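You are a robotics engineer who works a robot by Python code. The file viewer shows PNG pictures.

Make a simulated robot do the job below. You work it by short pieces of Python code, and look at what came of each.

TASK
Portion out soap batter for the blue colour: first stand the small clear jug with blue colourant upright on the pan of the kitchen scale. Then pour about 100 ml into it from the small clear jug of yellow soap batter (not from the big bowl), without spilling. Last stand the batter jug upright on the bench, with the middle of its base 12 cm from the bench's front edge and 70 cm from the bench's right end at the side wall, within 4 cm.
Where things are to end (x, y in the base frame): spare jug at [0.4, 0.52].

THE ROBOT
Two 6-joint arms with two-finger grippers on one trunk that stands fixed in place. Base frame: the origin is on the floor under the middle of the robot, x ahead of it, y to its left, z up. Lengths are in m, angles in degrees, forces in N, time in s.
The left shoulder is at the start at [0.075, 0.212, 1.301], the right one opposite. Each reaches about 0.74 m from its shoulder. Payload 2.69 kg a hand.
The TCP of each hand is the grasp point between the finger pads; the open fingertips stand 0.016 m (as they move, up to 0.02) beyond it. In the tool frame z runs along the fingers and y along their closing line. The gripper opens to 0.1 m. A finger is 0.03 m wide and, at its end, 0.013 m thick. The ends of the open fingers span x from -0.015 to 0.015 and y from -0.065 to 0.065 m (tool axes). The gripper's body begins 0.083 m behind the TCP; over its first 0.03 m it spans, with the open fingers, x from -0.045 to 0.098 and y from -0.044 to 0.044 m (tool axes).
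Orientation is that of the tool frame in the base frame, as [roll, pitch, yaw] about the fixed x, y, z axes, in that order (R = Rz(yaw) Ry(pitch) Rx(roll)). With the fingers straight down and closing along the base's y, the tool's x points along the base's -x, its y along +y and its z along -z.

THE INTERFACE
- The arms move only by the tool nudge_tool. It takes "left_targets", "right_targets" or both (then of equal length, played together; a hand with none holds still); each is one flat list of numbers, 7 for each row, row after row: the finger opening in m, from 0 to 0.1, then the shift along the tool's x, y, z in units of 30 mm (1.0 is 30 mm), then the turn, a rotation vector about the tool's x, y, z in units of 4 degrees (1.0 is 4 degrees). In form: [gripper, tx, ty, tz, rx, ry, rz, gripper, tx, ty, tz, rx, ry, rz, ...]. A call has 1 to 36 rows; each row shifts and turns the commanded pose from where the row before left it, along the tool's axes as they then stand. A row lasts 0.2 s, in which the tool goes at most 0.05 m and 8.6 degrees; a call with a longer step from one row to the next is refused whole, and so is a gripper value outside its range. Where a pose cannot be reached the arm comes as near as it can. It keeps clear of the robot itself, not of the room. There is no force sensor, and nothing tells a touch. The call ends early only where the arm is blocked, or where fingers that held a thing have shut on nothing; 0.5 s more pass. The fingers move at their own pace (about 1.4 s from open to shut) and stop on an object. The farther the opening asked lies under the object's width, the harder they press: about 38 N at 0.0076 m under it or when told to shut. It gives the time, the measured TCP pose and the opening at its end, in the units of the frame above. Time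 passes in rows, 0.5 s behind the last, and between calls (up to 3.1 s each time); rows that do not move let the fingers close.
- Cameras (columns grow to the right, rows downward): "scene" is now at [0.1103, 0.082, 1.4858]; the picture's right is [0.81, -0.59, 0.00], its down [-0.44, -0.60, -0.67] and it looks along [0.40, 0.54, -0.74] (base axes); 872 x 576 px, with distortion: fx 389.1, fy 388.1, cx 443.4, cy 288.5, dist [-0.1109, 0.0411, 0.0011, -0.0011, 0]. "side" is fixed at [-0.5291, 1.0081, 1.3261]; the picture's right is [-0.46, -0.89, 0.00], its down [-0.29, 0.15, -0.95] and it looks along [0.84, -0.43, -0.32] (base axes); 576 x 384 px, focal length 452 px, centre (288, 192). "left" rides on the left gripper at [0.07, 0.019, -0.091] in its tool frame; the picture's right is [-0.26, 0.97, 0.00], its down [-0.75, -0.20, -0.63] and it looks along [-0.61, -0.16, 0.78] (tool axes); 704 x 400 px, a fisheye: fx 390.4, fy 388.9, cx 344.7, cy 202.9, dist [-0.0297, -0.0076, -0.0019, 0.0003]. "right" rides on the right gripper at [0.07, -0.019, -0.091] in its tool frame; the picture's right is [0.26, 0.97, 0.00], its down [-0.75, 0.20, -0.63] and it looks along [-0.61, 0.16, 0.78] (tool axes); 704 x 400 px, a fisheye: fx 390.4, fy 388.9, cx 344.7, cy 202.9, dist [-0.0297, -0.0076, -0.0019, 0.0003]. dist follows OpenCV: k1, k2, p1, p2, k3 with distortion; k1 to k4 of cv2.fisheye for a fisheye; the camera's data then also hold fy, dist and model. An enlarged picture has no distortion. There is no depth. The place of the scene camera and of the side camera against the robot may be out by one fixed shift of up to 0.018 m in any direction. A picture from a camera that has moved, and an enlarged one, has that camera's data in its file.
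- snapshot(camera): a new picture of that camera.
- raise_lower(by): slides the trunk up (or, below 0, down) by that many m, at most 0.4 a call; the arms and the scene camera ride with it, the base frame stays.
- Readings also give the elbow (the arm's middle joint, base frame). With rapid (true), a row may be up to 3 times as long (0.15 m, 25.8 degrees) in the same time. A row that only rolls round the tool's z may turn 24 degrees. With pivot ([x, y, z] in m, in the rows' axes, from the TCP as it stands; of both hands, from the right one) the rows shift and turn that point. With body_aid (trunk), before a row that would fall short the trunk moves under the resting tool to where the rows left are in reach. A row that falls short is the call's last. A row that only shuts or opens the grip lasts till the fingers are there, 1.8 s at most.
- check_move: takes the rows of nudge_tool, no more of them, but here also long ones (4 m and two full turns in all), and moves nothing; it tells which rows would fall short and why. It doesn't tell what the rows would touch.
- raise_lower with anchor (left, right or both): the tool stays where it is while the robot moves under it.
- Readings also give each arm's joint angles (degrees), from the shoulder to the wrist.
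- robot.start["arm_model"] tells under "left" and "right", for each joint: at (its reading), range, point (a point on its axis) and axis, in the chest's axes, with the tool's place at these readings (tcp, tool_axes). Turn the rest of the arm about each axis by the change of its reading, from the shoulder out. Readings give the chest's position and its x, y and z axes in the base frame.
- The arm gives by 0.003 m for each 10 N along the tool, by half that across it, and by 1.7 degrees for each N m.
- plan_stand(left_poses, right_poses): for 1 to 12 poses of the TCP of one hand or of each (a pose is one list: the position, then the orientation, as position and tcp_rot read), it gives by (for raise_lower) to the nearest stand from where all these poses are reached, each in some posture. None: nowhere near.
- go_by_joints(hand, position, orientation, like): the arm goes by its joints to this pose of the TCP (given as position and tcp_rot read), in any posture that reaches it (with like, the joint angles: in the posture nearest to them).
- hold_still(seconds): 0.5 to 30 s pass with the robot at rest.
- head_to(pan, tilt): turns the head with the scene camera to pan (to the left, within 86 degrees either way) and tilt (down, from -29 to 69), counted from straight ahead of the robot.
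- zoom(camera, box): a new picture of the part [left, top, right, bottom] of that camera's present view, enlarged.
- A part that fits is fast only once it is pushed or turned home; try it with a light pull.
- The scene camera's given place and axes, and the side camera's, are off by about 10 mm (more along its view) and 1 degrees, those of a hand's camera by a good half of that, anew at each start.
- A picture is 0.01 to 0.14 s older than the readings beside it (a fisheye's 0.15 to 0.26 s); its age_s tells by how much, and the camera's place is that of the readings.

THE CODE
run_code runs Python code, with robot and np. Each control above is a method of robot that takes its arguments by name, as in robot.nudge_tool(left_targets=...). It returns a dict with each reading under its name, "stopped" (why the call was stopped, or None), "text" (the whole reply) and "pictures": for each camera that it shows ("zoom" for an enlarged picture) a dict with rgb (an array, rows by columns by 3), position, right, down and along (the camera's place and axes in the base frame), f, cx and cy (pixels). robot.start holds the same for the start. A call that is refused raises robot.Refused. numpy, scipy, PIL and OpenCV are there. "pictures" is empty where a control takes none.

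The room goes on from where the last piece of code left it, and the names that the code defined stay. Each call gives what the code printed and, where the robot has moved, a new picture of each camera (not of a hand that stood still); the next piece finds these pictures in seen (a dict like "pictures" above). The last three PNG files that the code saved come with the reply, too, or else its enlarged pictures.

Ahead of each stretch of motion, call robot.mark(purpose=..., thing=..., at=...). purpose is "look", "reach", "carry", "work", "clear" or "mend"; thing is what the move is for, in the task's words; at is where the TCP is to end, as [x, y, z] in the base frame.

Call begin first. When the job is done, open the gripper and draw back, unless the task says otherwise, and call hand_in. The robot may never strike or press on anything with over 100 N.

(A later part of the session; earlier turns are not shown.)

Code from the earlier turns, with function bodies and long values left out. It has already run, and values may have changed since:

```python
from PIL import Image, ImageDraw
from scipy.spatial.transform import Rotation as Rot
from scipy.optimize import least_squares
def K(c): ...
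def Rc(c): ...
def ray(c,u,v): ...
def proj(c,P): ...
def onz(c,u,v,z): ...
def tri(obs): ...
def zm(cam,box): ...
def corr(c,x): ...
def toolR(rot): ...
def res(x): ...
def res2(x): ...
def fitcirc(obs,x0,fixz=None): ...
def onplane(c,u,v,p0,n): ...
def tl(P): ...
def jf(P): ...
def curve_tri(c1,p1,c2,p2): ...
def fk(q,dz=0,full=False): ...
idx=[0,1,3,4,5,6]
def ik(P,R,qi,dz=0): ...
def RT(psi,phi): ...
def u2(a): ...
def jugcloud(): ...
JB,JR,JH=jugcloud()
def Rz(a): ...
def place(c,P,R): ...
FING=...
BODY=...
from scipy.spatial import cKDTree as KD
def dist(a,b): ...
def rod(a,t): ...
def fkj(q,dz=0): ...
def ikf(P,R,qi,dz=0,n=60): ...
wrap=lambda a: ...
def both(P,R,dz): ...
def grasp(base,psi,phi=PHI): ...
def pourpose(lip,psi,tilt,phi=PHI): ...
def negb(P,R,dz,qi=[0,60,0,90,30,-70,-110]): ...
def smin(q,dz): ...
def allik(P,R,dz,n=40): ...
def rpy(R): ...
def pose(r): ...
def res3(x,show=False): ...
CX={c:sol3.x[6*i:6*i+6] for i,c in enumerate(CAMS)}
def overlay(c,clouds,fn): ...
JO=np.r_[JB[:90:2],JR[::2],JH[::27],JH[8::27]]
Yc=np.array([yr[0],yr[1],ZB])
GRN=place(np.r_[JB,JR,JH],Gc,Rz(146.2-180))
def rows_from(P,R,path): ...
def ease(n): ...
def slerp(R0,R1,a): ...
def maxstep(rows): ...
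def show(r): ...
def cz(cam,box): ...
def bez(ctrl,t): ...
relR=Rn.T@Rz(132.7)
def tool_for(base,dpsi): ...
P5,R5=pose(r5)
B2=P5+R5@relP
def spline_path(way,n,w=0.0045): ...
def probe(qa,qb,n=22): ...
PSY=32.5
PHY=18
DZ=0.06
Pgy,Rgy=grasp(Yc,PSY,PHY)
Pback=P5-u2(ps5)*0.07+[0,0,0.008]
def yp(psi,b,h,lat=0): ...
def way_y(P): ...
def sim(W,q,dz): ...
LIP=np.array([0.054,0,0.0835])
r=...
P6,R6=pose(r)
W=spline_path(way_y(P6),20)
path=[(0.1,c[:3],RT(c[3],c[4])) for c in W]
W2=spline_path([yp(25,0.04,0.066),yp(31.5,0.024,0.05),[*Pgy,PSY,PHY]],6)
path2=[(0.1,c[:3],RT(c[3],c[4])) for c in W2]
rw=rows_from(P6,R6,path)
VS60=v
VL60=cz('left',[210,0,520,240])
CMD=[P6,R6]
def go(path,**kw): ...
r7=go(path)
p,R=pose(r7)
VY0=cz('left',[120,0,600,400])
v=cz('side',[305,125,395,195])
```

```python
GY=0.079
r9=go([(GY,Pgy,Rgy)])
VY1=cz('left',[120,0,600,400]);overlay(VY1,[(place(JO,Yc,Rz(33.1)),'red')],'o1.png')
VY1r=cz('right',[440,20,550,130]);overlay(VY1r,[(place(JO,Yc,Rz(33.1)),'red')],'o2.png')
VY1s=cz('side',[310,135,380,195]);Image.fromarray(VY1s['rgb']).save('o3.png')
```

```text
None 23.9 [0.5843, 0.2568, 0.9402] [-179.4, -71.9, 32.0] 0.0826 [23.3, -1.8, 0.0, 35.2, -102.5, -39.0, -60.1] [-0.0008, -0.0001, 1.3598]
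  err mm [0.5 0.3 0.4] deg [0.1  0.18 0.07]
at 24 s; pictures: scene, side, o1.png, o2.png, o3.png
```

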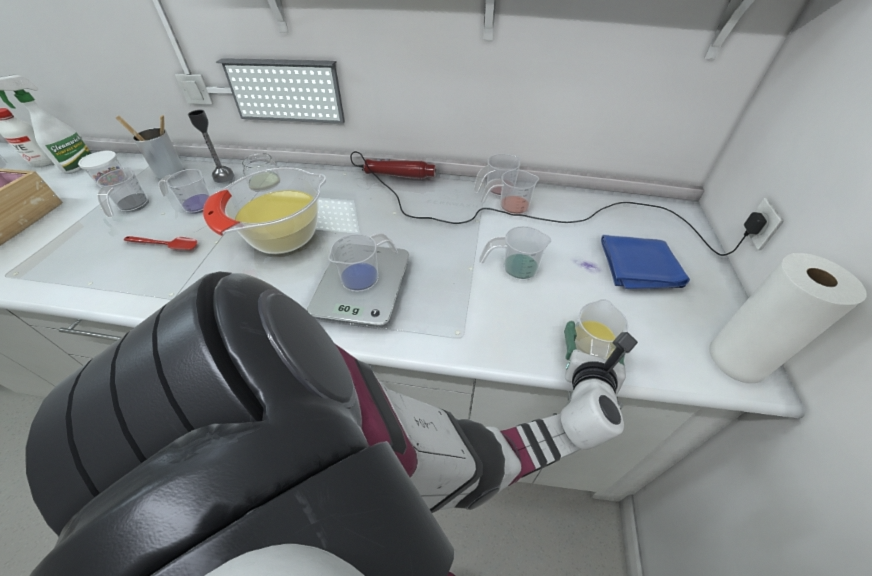

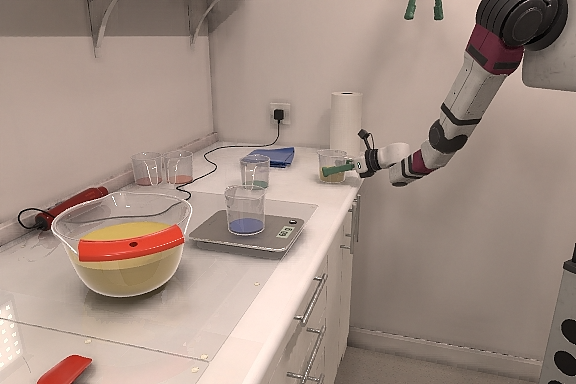

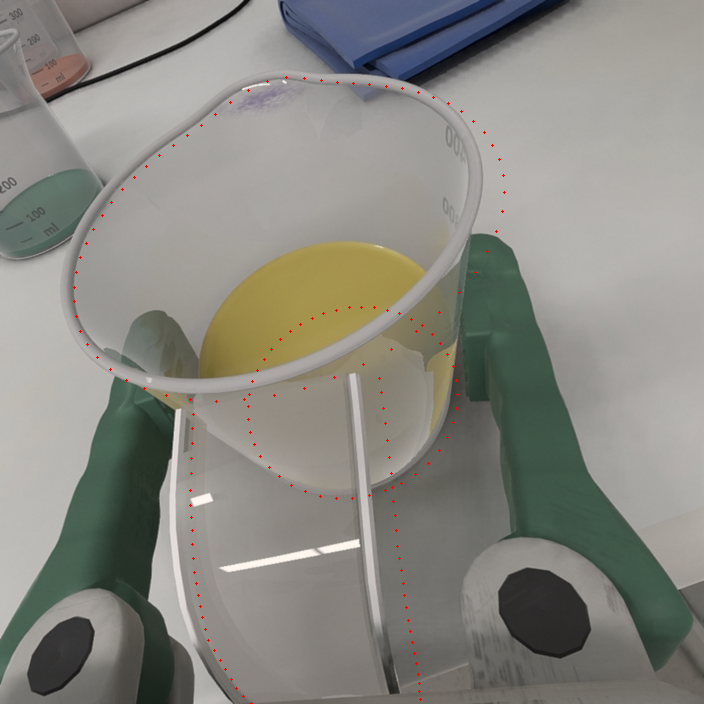

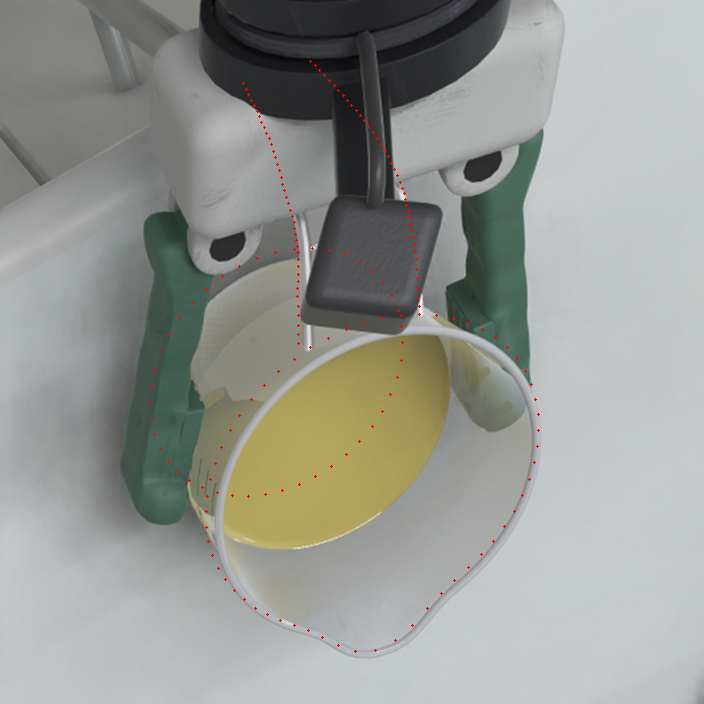

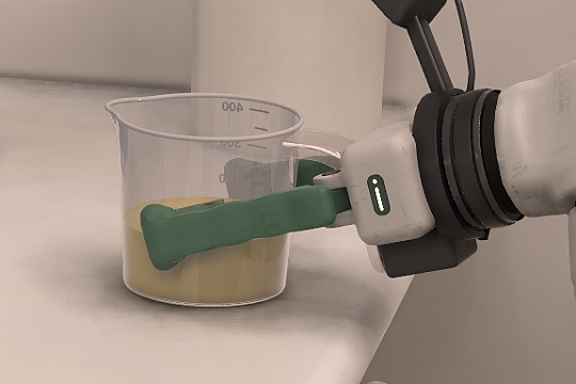

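```python
def rimcurve(sy=1.0,n=721):
    a=np.linspace(-np.pi,np.pi,n);r=0.044+0.0098*np.exp(-(a/0.3)**2);return np.c_[r*np.cos(a),sy*r*np.sin(a),np.full(n,0.0838)]
def basecurve(n=721):
    a=np.linspace(-np.pi,np.pi,n);return np.c_[0.0392*np.cos(a),0.0392*np.sin(a),np.zeros(n)]
def curve_res(c,Pc,pts):
    q=proj(c,Pc);o=[]
    for p in pts:
        i=int(np.argmin(np.linalg.norm(q-p,axis=1)));t=q[min(i+1,len(q)-1)]-q[max(i-1,0)];t/=np.linalg.norm(t);d=np.array(p)-q[i]
        o.append((t[0]*d[1]-t[1]*d[0])/c['f']*np.linalg.norm(Pc[i]-c['position'])*1000)
    return o
def fitjug(rim,base,P,R,pts=[]):
    def f(x):
        Rj=R@Rot.from_rotvec(x[3:6]).as_matrix();Pj=P+x[:3];o=[]
        for c,p in rim:o+=curve_res(c,place(rimcurve(1+x[6]),Pj,Rj),p)
        for c,p in base:o+=curve_res(c,place(basecurve(),Pj,Rj),p)
        for c,l,uv in pts:
            X=Pj+Rj@np.array(l);o+=list((proj(c,X)[0]-uv)/c['f']*np.linalg.norm(X-c['position'])*1000)
        return np.r_[o,x[3:]*5]
    so=least_squares(lambda x:f(x-1),np.ones(7),diff_step=2e-4);x=so.x-1
    return P+x[:3],R@Rot.from_rotvec(x[3:6]).as_matrix(),x,so.fun
Pj,Rj,x,fun=fitjug([(VY1,[(67,290),(90,360),(170,386),(300,362),(400,305),(460,230),(476,170),(440,107),(380,82),(280,76),(215,108),(150,160),(90,228)]),
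 (VY1r,[(219,520),(245,435),(310,365),(430,330),(500,358),(535,440),(510,520),(450,590),(370,654),(300,628),(240,585)]),(VY1s,[(302,119),(270,135),(210,139),(150,131),(200,94),(260,99),(107,106)])],
 [(VY1,[(300,484),(345,495),(400,480),(435,445)]),(VY1s,[(126,285),(160,302),(205,307),(260,302),(284,289)]),(VY1r,[(230,285),(290,260)])],Yc,Rz(33.1),
 [(VY1,(-0.0443,0.0148,0.0795),(181,410)),(VY1,(-0.0443,-0.0148,0.0795),(354,375)),(VY1r,(-0.0443,-0.0148,0.0795),(308,349))])
print(x[:3],np.degrees(x[3:6]),x[6],np.abs(fun).max())
P9,R9=pose(r9);relPy=R9.T@(Pj-P9);relRy=R9.T@Rj
B2=np.array([0.3147,0.6690,0.9225]);BLU2=place(np.r_[JB,JR,JH],B2,R5@relR);RIMZ=1.0075
g=np.mgrid[-0.045:0.045:0.00075,-0.045:0.045:0.00075,0.0015:0.083:0.00075].reshape(3,-1).T+0.000375
g=g[np.hypot(g[:,0],g[:,1])<0.0386+0.0042*g[:,2]/0.083];dv=0.075**3
print('V0',(g[:,2]<0.0322).sum()*dv,'full',len(g)*dv)
def held(t,lip):
    u=np.array([-np.sin(np.radians(t)),0,np.cos(np.radians(t))]);return (g@u<np.array(lip)@u).sum()*dv
for t in range(40,86,3): print(t,round(held(t,[0.0428,0,0.083])),round(held(t,[0.053,0,0.0845])))
def tool_y(base,Rj): R=Rj@relRy.T;return base-R@relPy,R
def Rjug(psi,t): return Rz(psi)@Rot.from_euler('y',t,degrees=True).as_matrix()
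JALL=np.r_[JB,JR,JH];TB=KD(BLU2)
PSP=90
for t in(20,30,40,45,50,55,60,65,70,75,80):
    o=[]
    for b in(0.008,0.014,0.02):
        for h in np.arange(0.005,0.1,0.001):
            Rj_=Rjug(PSP,t);base=np.r_[B2[:2],RIMZ+h]-u2(PSP)*b-Rj_@LIP;j=place(JALL,base,Rj_)
            if TB.query(j,distance_upper_bound=0.02)[0].min()>0.011: break
        o.append(round(h,3))
    print(t,o)
```

```text
[0.0013 0.0023 0.0003] [-0.5585  0.114  -0.106 ] -0.016896449544409053 3.444843026885436
V0 150.41362499999997 full 426.7518749999999
40 231 194
43 211 169
46 189 145
49 167 121
52 146 100
55 125 81
58 107 64
61 90 48
64 74 35
67 60 24
70 46 15
73 35 7
76 24 2
79 15 0
82 8 0
85 2 0
20 [np.float64(0.082), np.float64(0.073), np.float64(0.059)]
30 [np.float64(0.057), np.float64(0.048), np.float64(0.038)]
40 [np.float64(0.039), np.float64(0.033), np.float64(0.026)]
45 [np.float64(0.033), np.float64(0.028), np.float64(0.022)]
50 [np.float64(0.028), np.float64(0.023), np.float64(0.018)]
55 [np.float64(0.023), np.float64(0.019), np.float64(0.015)]
60 [np.float64(0.018), np.float64(0.015), np.float64(0.012)]
65 [np.float64(0.015), np.float64(0.012), np.float64(0.01)]
70 [np.float64(0.011), np.float64(0.009), np.float64(0.007)]
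75 [np.float64(0.007), np.float64(0.006), np.float64(0.005)]
80 [np.float64(0.005), np.float64(0.005), np.float64(0.005)]
at 24 s; pictures: none, as the robot has not moved
```

```python
BL=0.016
def lip_h(t): return np.interp(t,[20,30,40,45,50,55,60,65,70,85],[0.07,0.049,0.034,0.029,0.025,0.022,0.019,0.017,0.016,0.016])
def pour_base(t,b=BL,psi=None):
    psi=PSP if psi is None else psi
    R=Rjug(psi,t);return np.r_[B2[:2],RIMZ+lip_h(t)]-u2(psi)*b-R@LIP,R
def pour_tool(t,b=BL): return tool_y(*pour_base(t,b))
Pj0=CMD[0]+CMD[1]@relPy;Rj0=CMD[1]@relRy;psj=np.degrees(np.arctan2(Rj0[1,0],Rj0[0,0]));Rres=Rjug(psj,0).T@Rj0
print(Pj0,psj,[pour_base(t)[0] for t in(20,30,38)])
way=[[*Pj0,psj,0],[*(Pj0+[-0.002,0.006,0.028]),psj,0],[0.555,0.315,0.965,36,0],[0.44,0.45,0.995,56,0],[0.355,0.54,1.008,78,8],[*(pour_base(26)[0]+[0.004,-0.008,-0.003]),88,25],[*pour_base(38)[0],90,38]]
def jug_path(W,g,blend=0):
    out=[]
    for i,c in enumerate(W):
        R=Rjug(c[3],c[4])
        if blend: R=R@slerp(Rres,np.eye(3),min(1,(i+1)/blend))
        out.append((g,*tool_y(c[:3],R)))
    return out
W=spline_path(way,32,w=0.003);path=jug_path(W,GY,6)
q=np.array(r9['left_joint angles'])
for c,(g_,p,R) in zip(W,path):
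    q,e=ikf(p,R,q,DZ);j=place(JALL,p+R@relPy,R@relRy);f=place(np.r_[FING,BODY],p,R)
    print(c.round(3),q[idx].round(0),'blue %.3f green %.3f minz %.3f'%(dist(np.r_[j,f],BLU2),dist(np.r_[j,f],GRN),min(j[:,2].min(),f[:,2].min())))
print(maxstep(rows_from(*CMD,path)))
print(robot.check_move(left_targets=rows_from(*CMD,path+[(GY,*pour_tool(t)) for t in(50,60,70,80)]))['text'])
```

```text
[0.5919 0.2631 0.8969] 32.922757903432355 [array([0.3147, 0.5737, 1.0175]), array([0.3147, 0.5645, 1.0112]), array([0.3147, 0.559 , 1.0119])]
[ 0.592  0.263  0.899 32.923  0.   ] [  22.   -2.   37. -102.  -39.  -62.] blue 0.376 green 0.156 minz 0.898
[ 0.592  0.264  0.904 32.923  0.   ] [  22.   -3.   39. -100.  -39.  -64.] blue 0.376 green 0.154 minz 0.903
[ 0.591  0.265  0.911 32.923  0.   ] [ 21.  -3.  43. -97. -38. -69.] blue 0.375 green 0.152 minz 0.911
[ 0.591  0.268  0.921 32.923  0.   ] [ 20.  -3.  47. -94. -38. -73.] blue 0.372 green 0.150 minz 0.920
[ 0.589  0.272  0.93  32.971  0.   ] [ 19.  -4.  51. -91. -38. -78.] blue 0.368 green 0.146 minz 0.930
[ 0.584  0.279  0.94  33.338  0.   ] [ 17.  -4.  56. -87. -38. -84.] blue 0.360 green 0.142 minz 0.940
[ 0.575  0.291  0.951 34.082  0.   ] [ 15.  -4.  61. -82. -38. -90.] blue 0.346 green 0.138 minz 0.951
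[ 0.563  0.304  0.96  35.132  0.   ] [ 12.  -3.  67. -78. -39. -95.] blue 0.330 green 0.130 minz 0.960
[ 0.552  0.319  0.966 36.319  0.   ] [ 10.  -3.  71. -75. -40. -99.] blue 0.313 green 0.121 minz 0.966
[ 0.54   0.333  0.972 37.804  0.   ] [   8.   -2.   75.  -72.  -41. -101.] blue 0.295 green 0.114 minz 0.972
[ 0.527  0.349  0.976 39.698  0.   ] [   7.   -1.   79.  -70.  -43. -103.] blue 0.276 green 0.107 minz 0.976
[ 0.513  0.366  0.98  41.981  0.   ] [   5.    0.   82.  -68.  -45. -104.] blue 0.254 green 0.103 minz 0.980
[ 0.498  0.384  0.984 44.608  0.   ] [   3.    1.   85.  -66.  -47. -105.] blue 0.231 green 0.101 minz 0.984
[ 0.482  0.402  0.987 47.513  0.   ] [   2.    3.   87.  -64.  -50. -105.] blue 0.209 green 0.102 minz 0.987
[ 0.466  0.421  0.99  50.617  0.   ] [   0.    5.   89.  -63.  -53. -104.] blue 0.187 green 0.107 minz 0.990
[ 0.45   0.438  0.993 53.828  0.   ] [  -1.    7.   91.  -61.  -55. -104.] blue 0.165 green 0.114 minz 0.993
[ 0.435  0.456  0.996 57.08   0.034] [  -2.    9.   92.  -60.  -59. -103.] blue 0.146 green 0.118 minz 0.996
[ 0.42   0.473  0.999 60.68   0.532] [  -2.   11.   93.  -57.  -62. -102.] blue 0.127 green 0.124 minz 0.998
[ 0.404  0.491  1.001 64.561  1.55 ] [  -3.   14.   95.  -54.  -67. -102.] blue 0.109 green 0.132 minz 1.000
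[ 0.39   0.508  1.004 68.51   2.982] [  -3.   16.   96.  -50.  -72. -101.] blue 0.093 green 0.138 minz 1.002
[ 0.376  0.522  1.006 72.337  4.721] [  -3.   19.   97.  -46.  -76. -101.] blue 0.074 green 0.143 minz 1.002
[ 0.363  0.534  1.007 75.877  6.658] [  -3.   22.   98.  -42.  -81. -100.] blue 0.059 green 0.151 minz 1.003
[ 0.351  0.543  1.008 79.055  8.838] [ -3.  25.  99. -38. -85. -99.] blue 0.047 green 0.161 minz 1.002
[ 0.339  0.55   1.009 82.224 12.602] [ -3.  28. 101. -31. -90. -98.] blue 0.036 green 0.171 minz 1.001
[ 0.328  0.556  1.01  85.019 17.314] [ -3.  33. 103. -22. -95. -97.] blue 0.027 green 0.181 minz 0.998
[ 0.321  0.559  1.01  87.073 22.016] [ -4.  37. 105. -13. -99. -94.] blue 0.022 green 0.188 minz 0.996
[ 0.318  0.56   1.011 88.278 26.139] [  -4.   41.  106.   -5. -101.  -91.] blue 0.019 green 0.192 minz 0.993
[ 0.316  0.56   1.011 89.06  29.937] [  -4.   45.  107.    3. -102.  -89.] blue 0.018 green 0.194 minz 0.992
[ 0.315  0.56   1.011 89.567 33.255] [  -5.   48.  107.   10. -102.  -86.] blue 0.016 green 0.195 minz 0.990
[ 0.315  0.559  1.012 89.845 35.817] [  -5.   51.  108.   15. -102.  -85.] blue 0.015 green 0.195 minz 0.989
[ 0.315  0.559  1.012 89.968 37.439] [  -6.   53.  107.   18. -101.  -84.] blue 0.014 green 0.195 minz 0.988
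[ 0.315  0.559  1.012 90.    38.   ] [  -6.   53.  107.   19. -101.  -83.] blue 0.014 green 0.195 minz 0.988
(32, np.float64(0.0238), np.float64(5.48))
every row is in reach
at 24 s; pictures: scene, side
```

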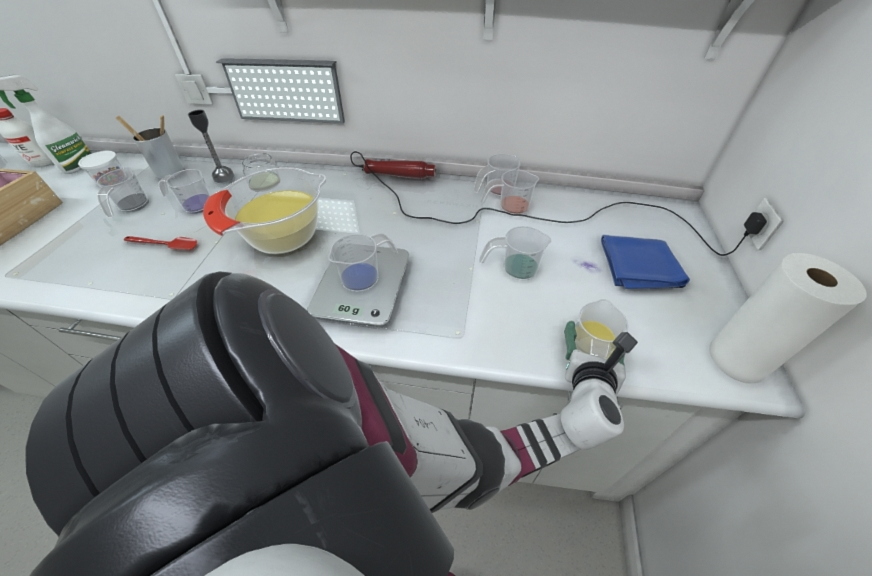

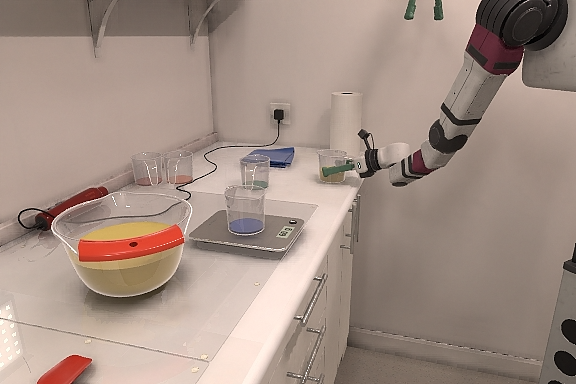

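```python
robot.mark(purpose='carry',thing='small clear jug of yellow soap batter',at=pour_tool(35)[0].round(4).tolist())
W=spline_path(way[:2],4,w=0.003)
r10=go(jug_path(W,GY,4))
v=cz('left',[120,0,600,400]);p,R=pose(r10);overlay(v,[(place(JO,p+R@relPy,R@relRy),'red')],'o1.png')
v=cz('side',[305,120,385,195]);Image.fromarray(v['rgb']).save('o2.png')
```

```text
None 25.2 [0.5805, 0.2637, 0.9667] [-177.2, -72.0, 29.9] 0.0826 [19.5, -3.0, 0.0, 47.6, -93.0, -38.0, -75.0] [0.0001, 0.0001, 1.3597]
  err mm [-1.6  1.6 -1.1] deg [0.11 0.06 0.06]
at 25 s; pictures: scene, left, side, o1.png, o2.png
```

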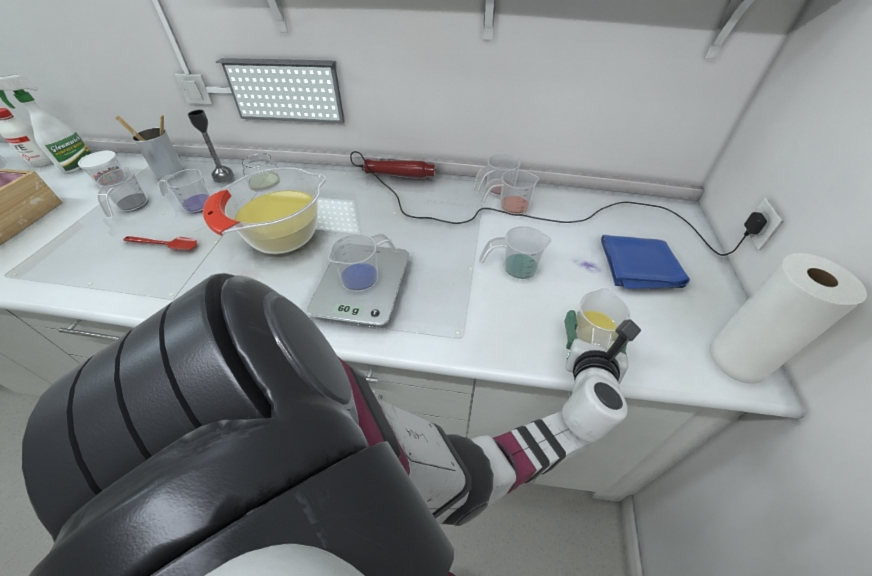

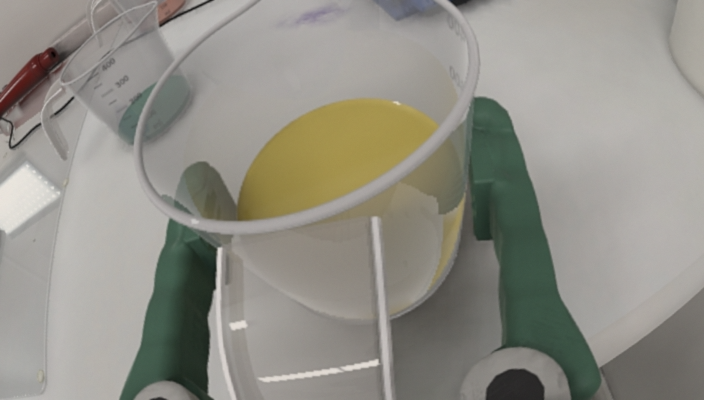

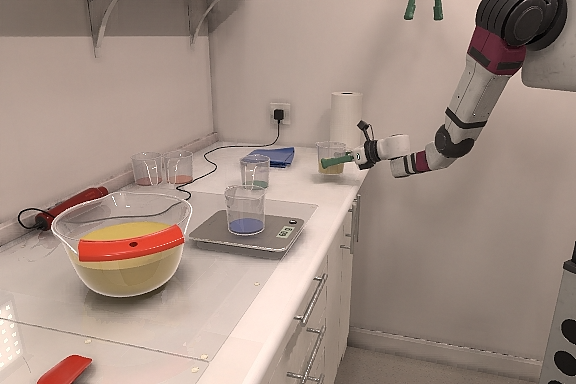

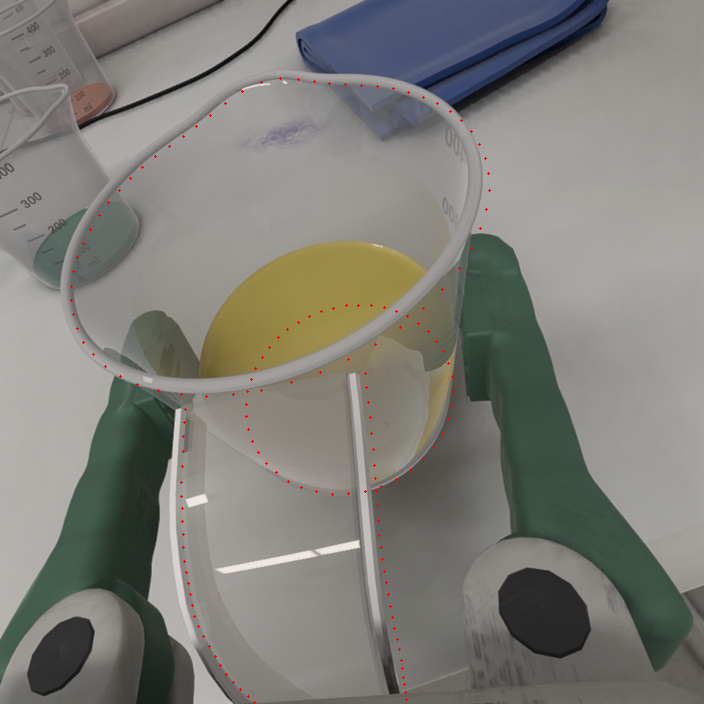

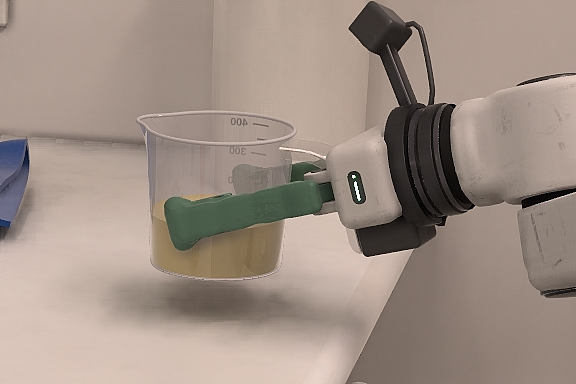

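```python
way2=way[1:-1]+[[*pour_base(36)[0],90,36]]
path=jug_path(spline_path(way2,30,w=0.003),GY)
print(maxstep(rows_from(*CMD,path)),min(dist(place(JALL,p+R@relPy,R@relRy),BLU2) for _,p,R in path))
r11=go(path)
def look(r):
    p,R=pose(r);Pj=p+R@relPy;Rj=R@relRy
    print('lip',(Pj+Rj@LIP-np.r_[B2[:2],RIMZ]).round(4),'tilt',round(np.degrees(np.arccos(Rj[2,2])),1))
    v=cz('left',[120,0,600,400]);overlay(v,[(place(JO,Pj,Rj)[::2],'red')],'o1.png')
    v=cz('side',[205,140,335,250]);overlay(v,[(place(JR,Pj,Rj)[::6],'red')],'o2.png')
    v=cz('scene',[300,200,430,335]);Image.fromarray(v['rgb']).save('o3.png')
look(r11)
```

```text
(30, np.float64(0.0235), np.float64(5.34)) 0.014165109484510175
None 31.5 [0.3156, 0.5761, 1.0528] [-179.7, -36.1, 89.2] 0.0826 [-5.3, 51.2, 0.0, 107.3, 15.2, -101.5, -84.4] [-0.0003, 0.0005, 1.3597]
  err mm [-0.7 -0.9  0.3] deg [ 0.09 -0.11  0.16]
lip [-0.0009 -0.0169  0.0404] tilt 35.9
at 32 s; pictures: scene, left, side, o1.png, o2.png, o3.png
```

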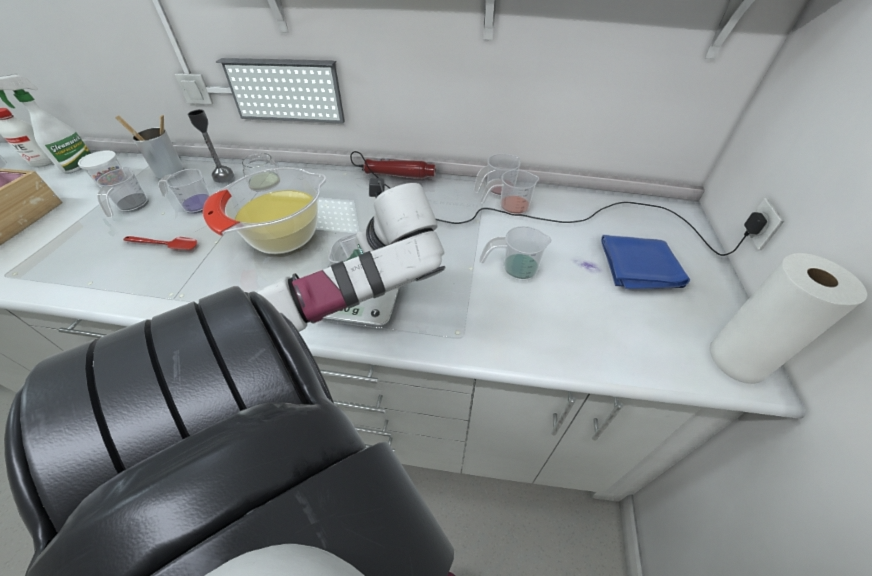

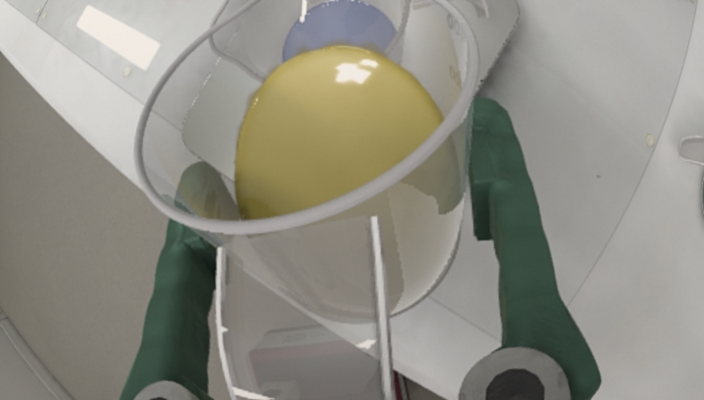

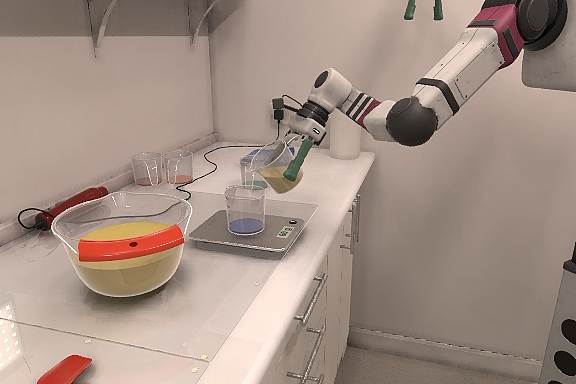

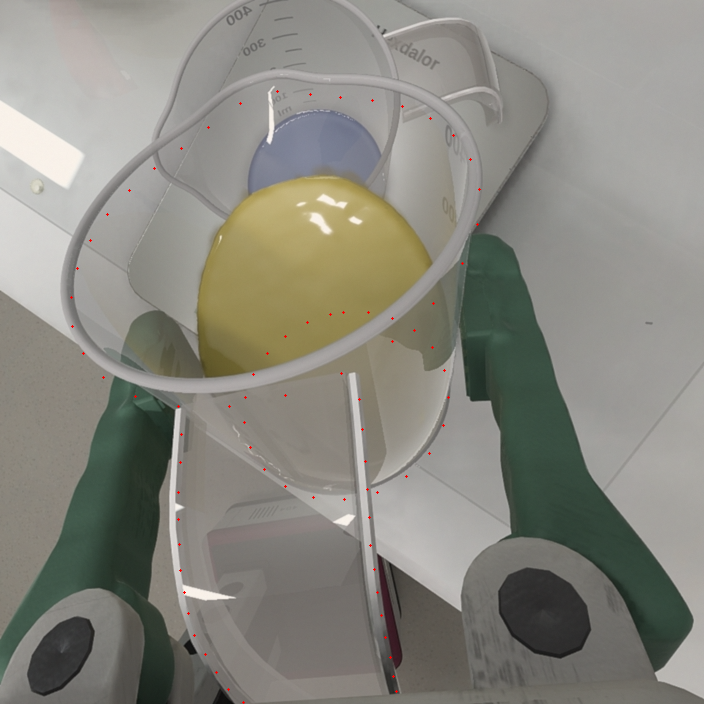

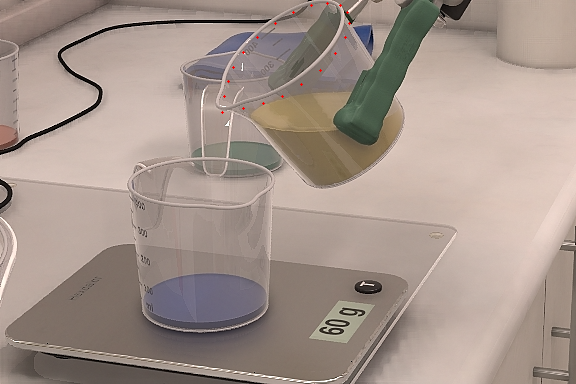

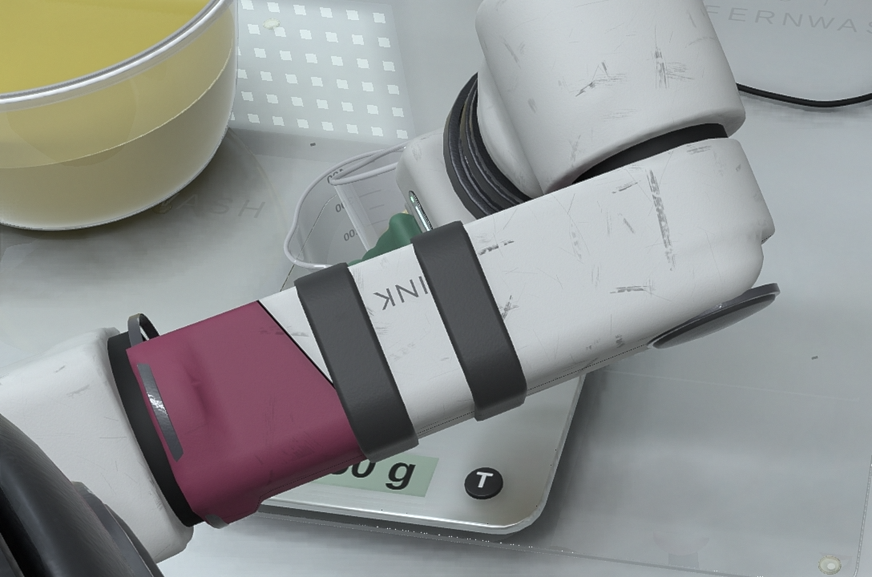

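```python
robot.mark(purpose='work',thing='pour about 100 ml of yellow soap batter into the jug with blue colourant',at=pour_tool(65)[0].round(4).tolist())
ts=[37,39,41.5,44,46,47.7,49.2,50.5,51.7,52.8,53.8,54.7,55.5,56.2,56.7,57]
r12=go([(GY,*pour_tool(t)) for t in ts])
def strip(n,fn,box=[205,150,315,250]):
    ims=[]
    for i in range(n):
        z=robot.zoom(camera='side',box=box);ims.append(z['pictures']['zoom']['rgb']);print(z.get('clock'),end=' ')
    Image.fromarray(np.hstack(ims)).save(fn)
strip(2,'o1.png')
Image.fromarray(cz('left',[120,0,600,400])['rgb']).save('o2.png')
```

```text
None 36.6 [0.3156, 0.5836, 1.06] [-179.9, -15.0, 89.4] 0.0826 [-8.3, 72.1, 0.0, 102.1, 56.2, -88.3, -80.7] [0.0005, 0.0009, 1.36]
  err mm [-0.7 -0.2 -0.2] deg [-0.01  0.05  0.28]
None None
at 39 s; pictures: scene, left, side, o1.png, o2.png
```

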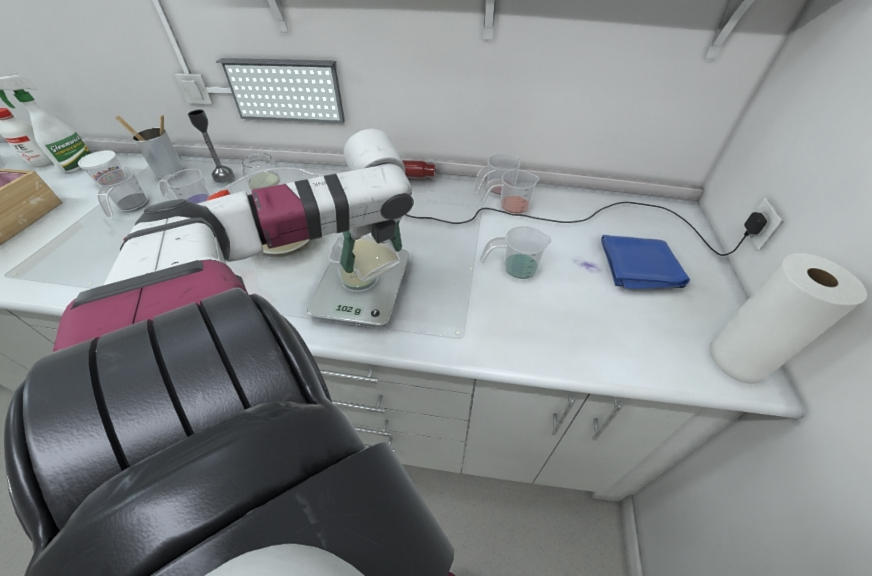

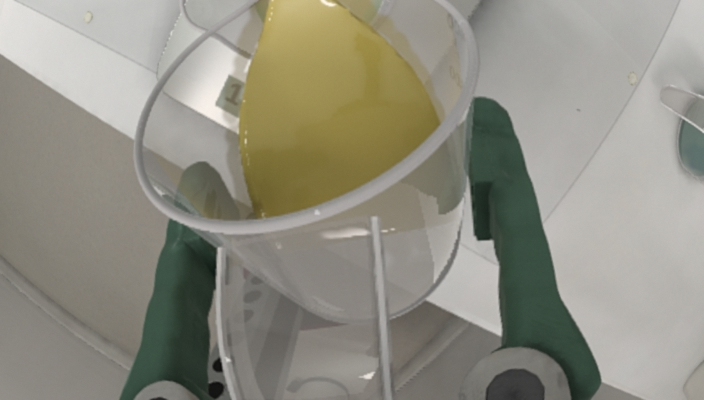

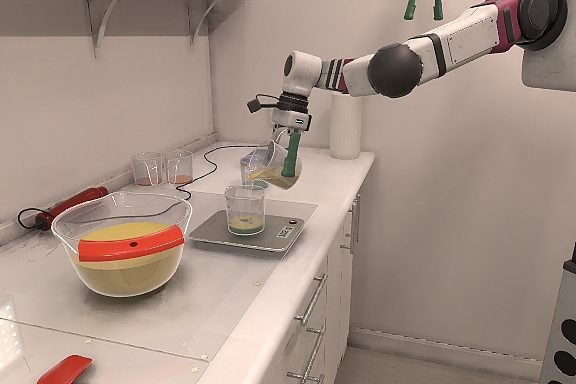

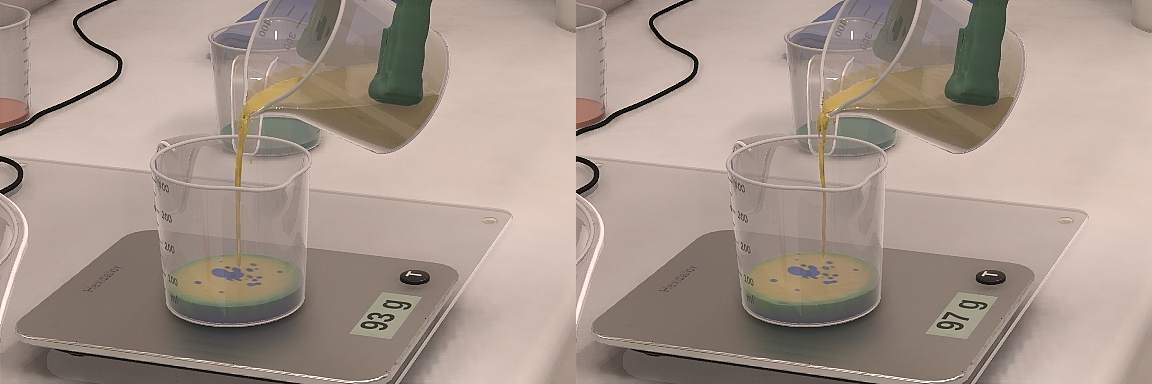

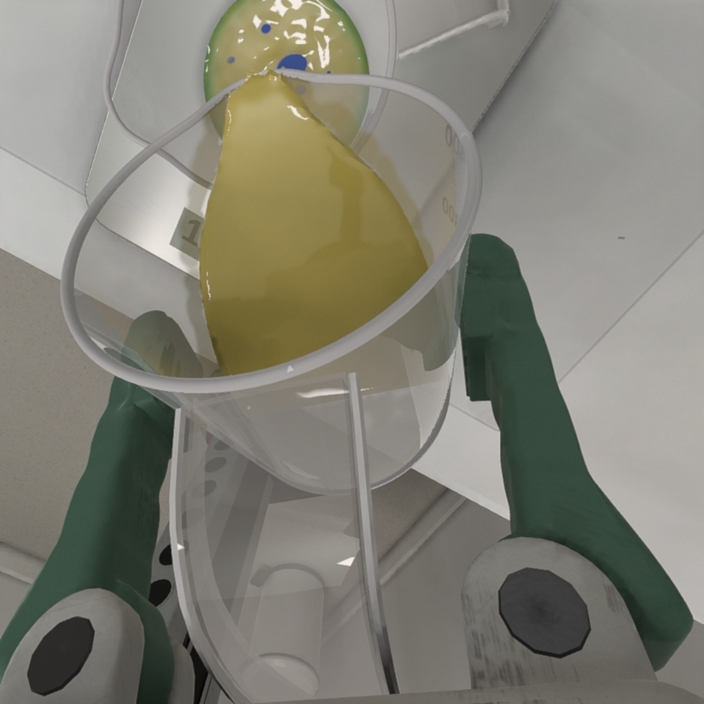

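```python
strip(1,'o0.png')
ts=[57.6,58.6,59.8,61,62.2,63.3,64.3,65.1,65.7,66]
r13=go([(GY,*pour_tool(t)) for t in ts])
strip(2,'o1.png')
```

```text
None None 41.4 [0.3173, 0.5885, 1.0675] [-179.8, -6.2, 89.4] 0.0826 [-6.4, 76.8, 0.0, 94.5, 70.3, -85.4, -87.6] [0.0006, 0.001, 1.36]
  err mm [ 1.  -1.2  0.9] deg [0.19 0.28 0.27]
None None
at 43 s; pictures: scene, left, side, o0.png, o1.png
```

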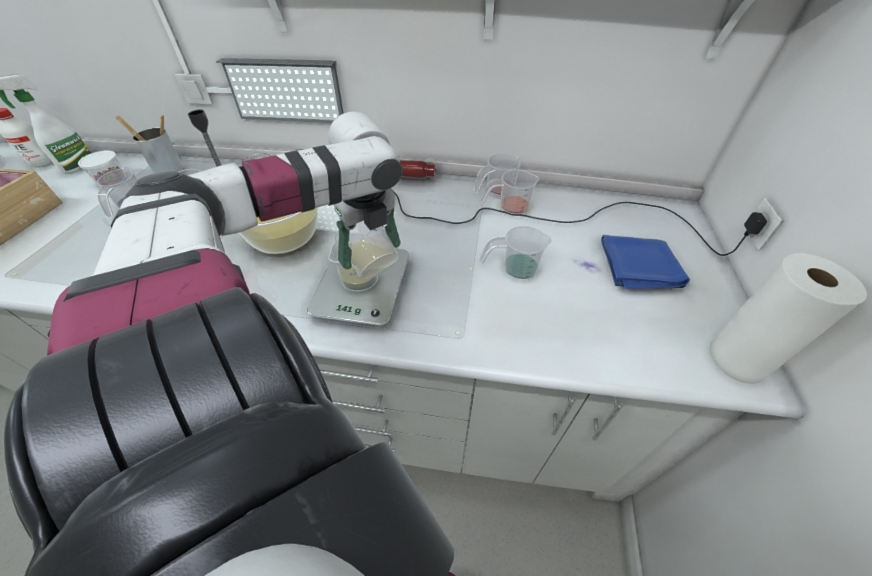

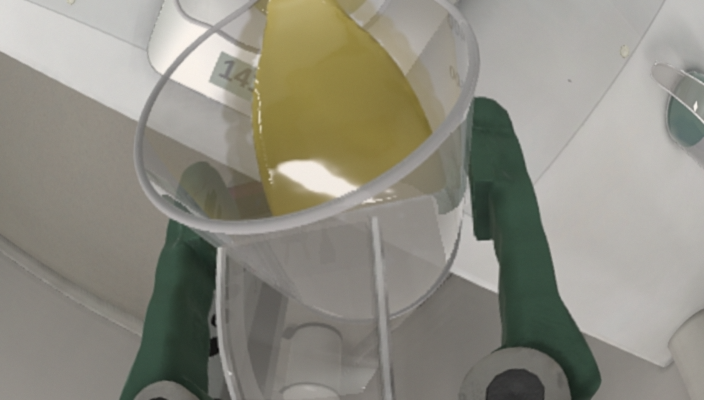

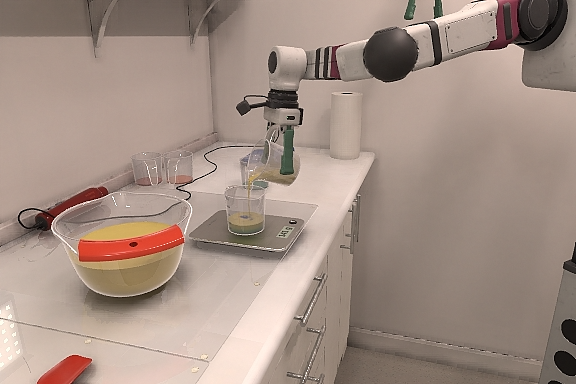

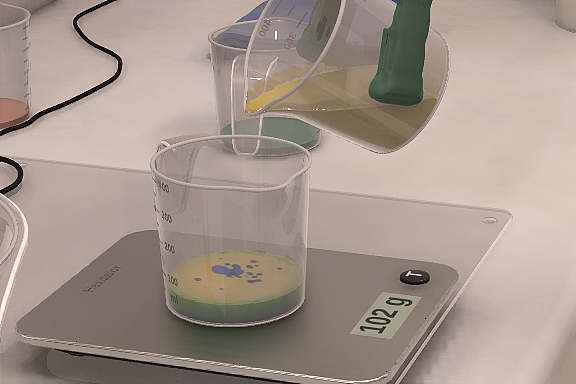

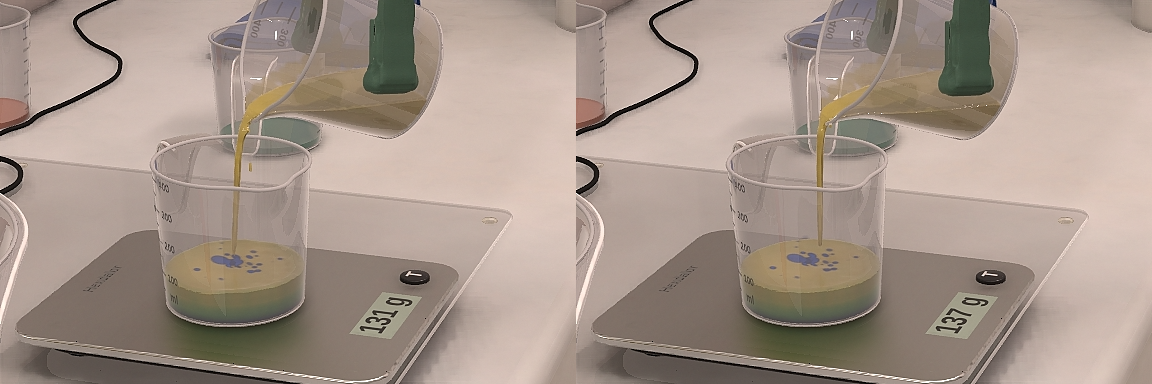

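```python
Va=cz('side',[205,150,315,250]);Vb=cz('side',[215,180,280,242])
```

```text
at 46 s; pictures: 102_zoom.png, 103_zoom.png
```

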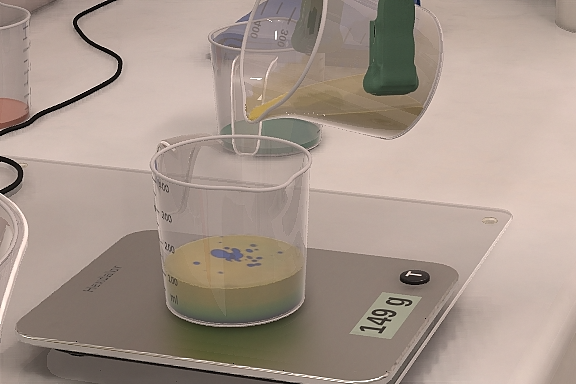

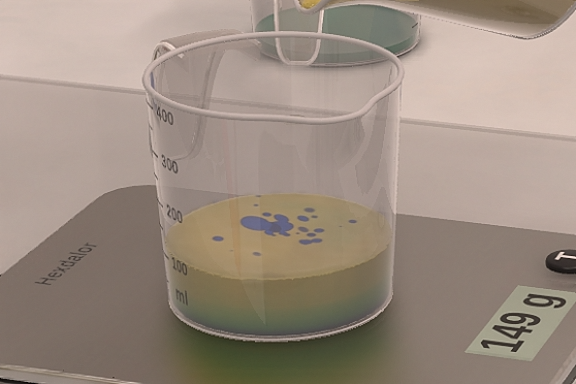

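```python
def level(c,back,front):
    th=np.linspace(0,2*np.pi,720)
    def f(x):
        q=proj(c,np.c_[B2[0]+x[1]*np.cos(th),B2[1]+x[1]*np.sin(th),np.full(720,x[0])]);return [q[:,1].min()-back,q[:,1].max()-front]
    return least_squares(f,[0.94,0.039],x_scale=0.01).x
l0=level(VS60,224.5,279.5);l1=level(Vb,194.5,280);l1b=level(Va,236.5,290);lr=level(Vb,34,118);lr0=level(VS60,97,147.5)
print(l0,l1,l1b,lr,lr0)
for l in(l1,l1b): print(np.pi*0.0391**2*(l[0]-l0[0])*1e6)
```

```text
[0.926  0.0398] [0.9436 0.0397] [0.943 0.04 ] [1.0047 0.0444] [1.0057 0.0432]
84.427896515558
81.71210216023805
at 46 s; pictures: none, as the robot has not moved
```

```python
r14=go([(GY,*pour_tool(t)) for t in (66.7,67.6,68.2)])
strip(2,'o1.png')
robot.hold_still(seconds=1.5)
strip(1,'o2.png')
```

```text
None 46.4 [0.3157, 0.5906, 1.0699] [-179.9, -4.0, 89.4] 0.0826 [-6.0, 77.7, 0.0, 92.3, 73.5, -84.8, -89.8] [0.0006, 0.0009, 1.36]
  err mm [-0.6 -0.7  1.3] deg [0.19 0.21 0.26]
None None None
at 50 s; pictures: scene, side, o1.png, o2.png
```

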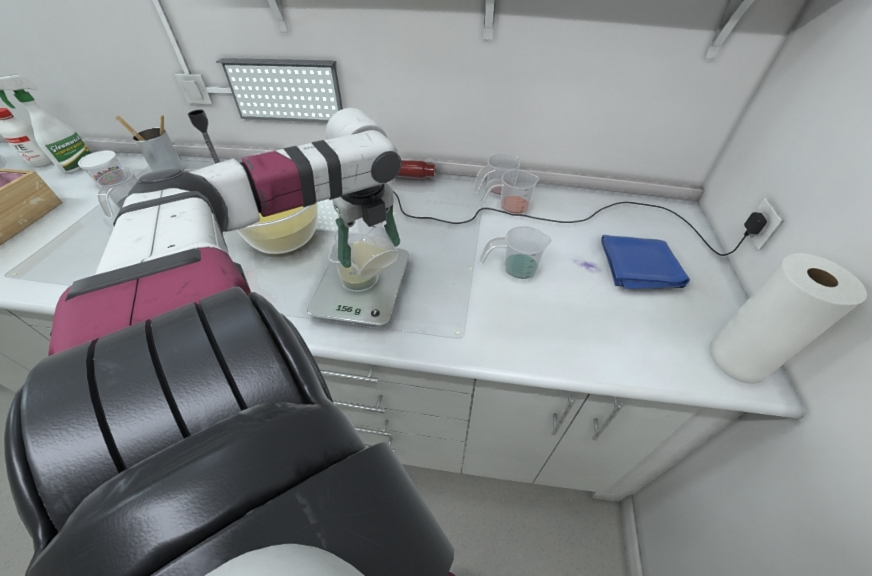

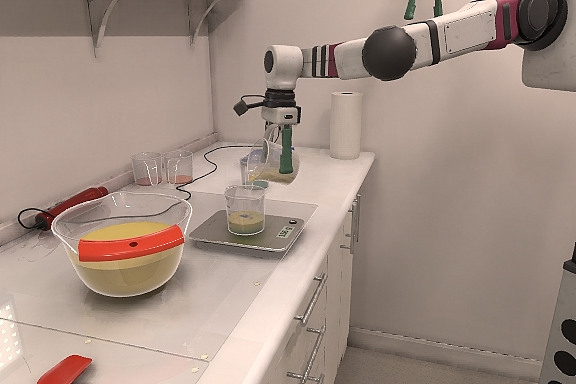

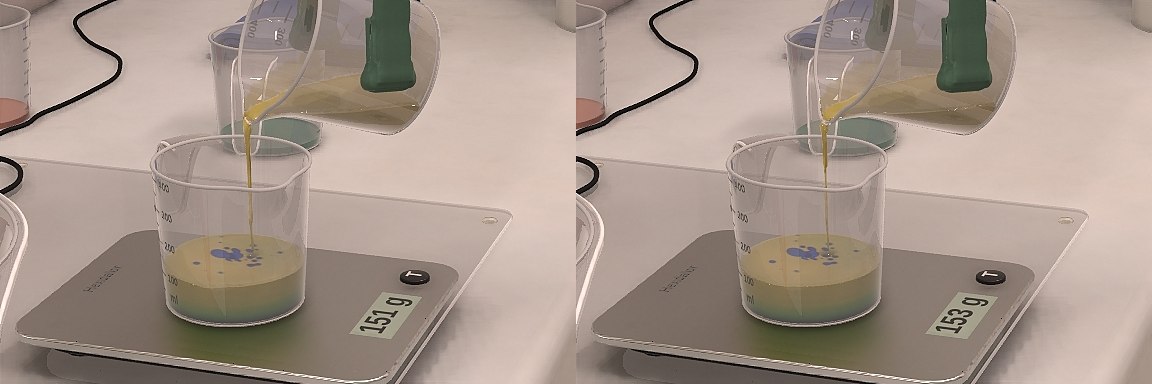

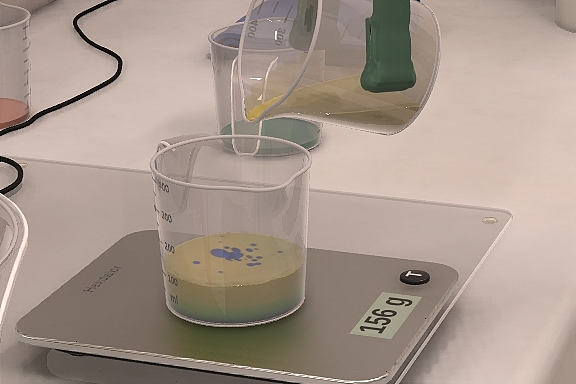

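```python
Vc=cz('side',[195,160,335,260])
a=Image.fromarray(VS60['rgb']).crop((125,165,305,300)).resize((720,540),Image.BICUBIC);b=Image.fromarray(Vc['rgb']).crop((125,165,305,300)).resize((720,540),Image.BICUBIC)
Image.fromarray(np.hstack([np.array(a),np.array(b)])).save('o1.png')
Vd=cz('side',[222,195,272,240]);Image.fromarray(Vd['rgb']).resize((1152,768),Image.BICUBIC).save('o2.png')
```

```text
at 50 s; pictures: o1.png, o2.png
```

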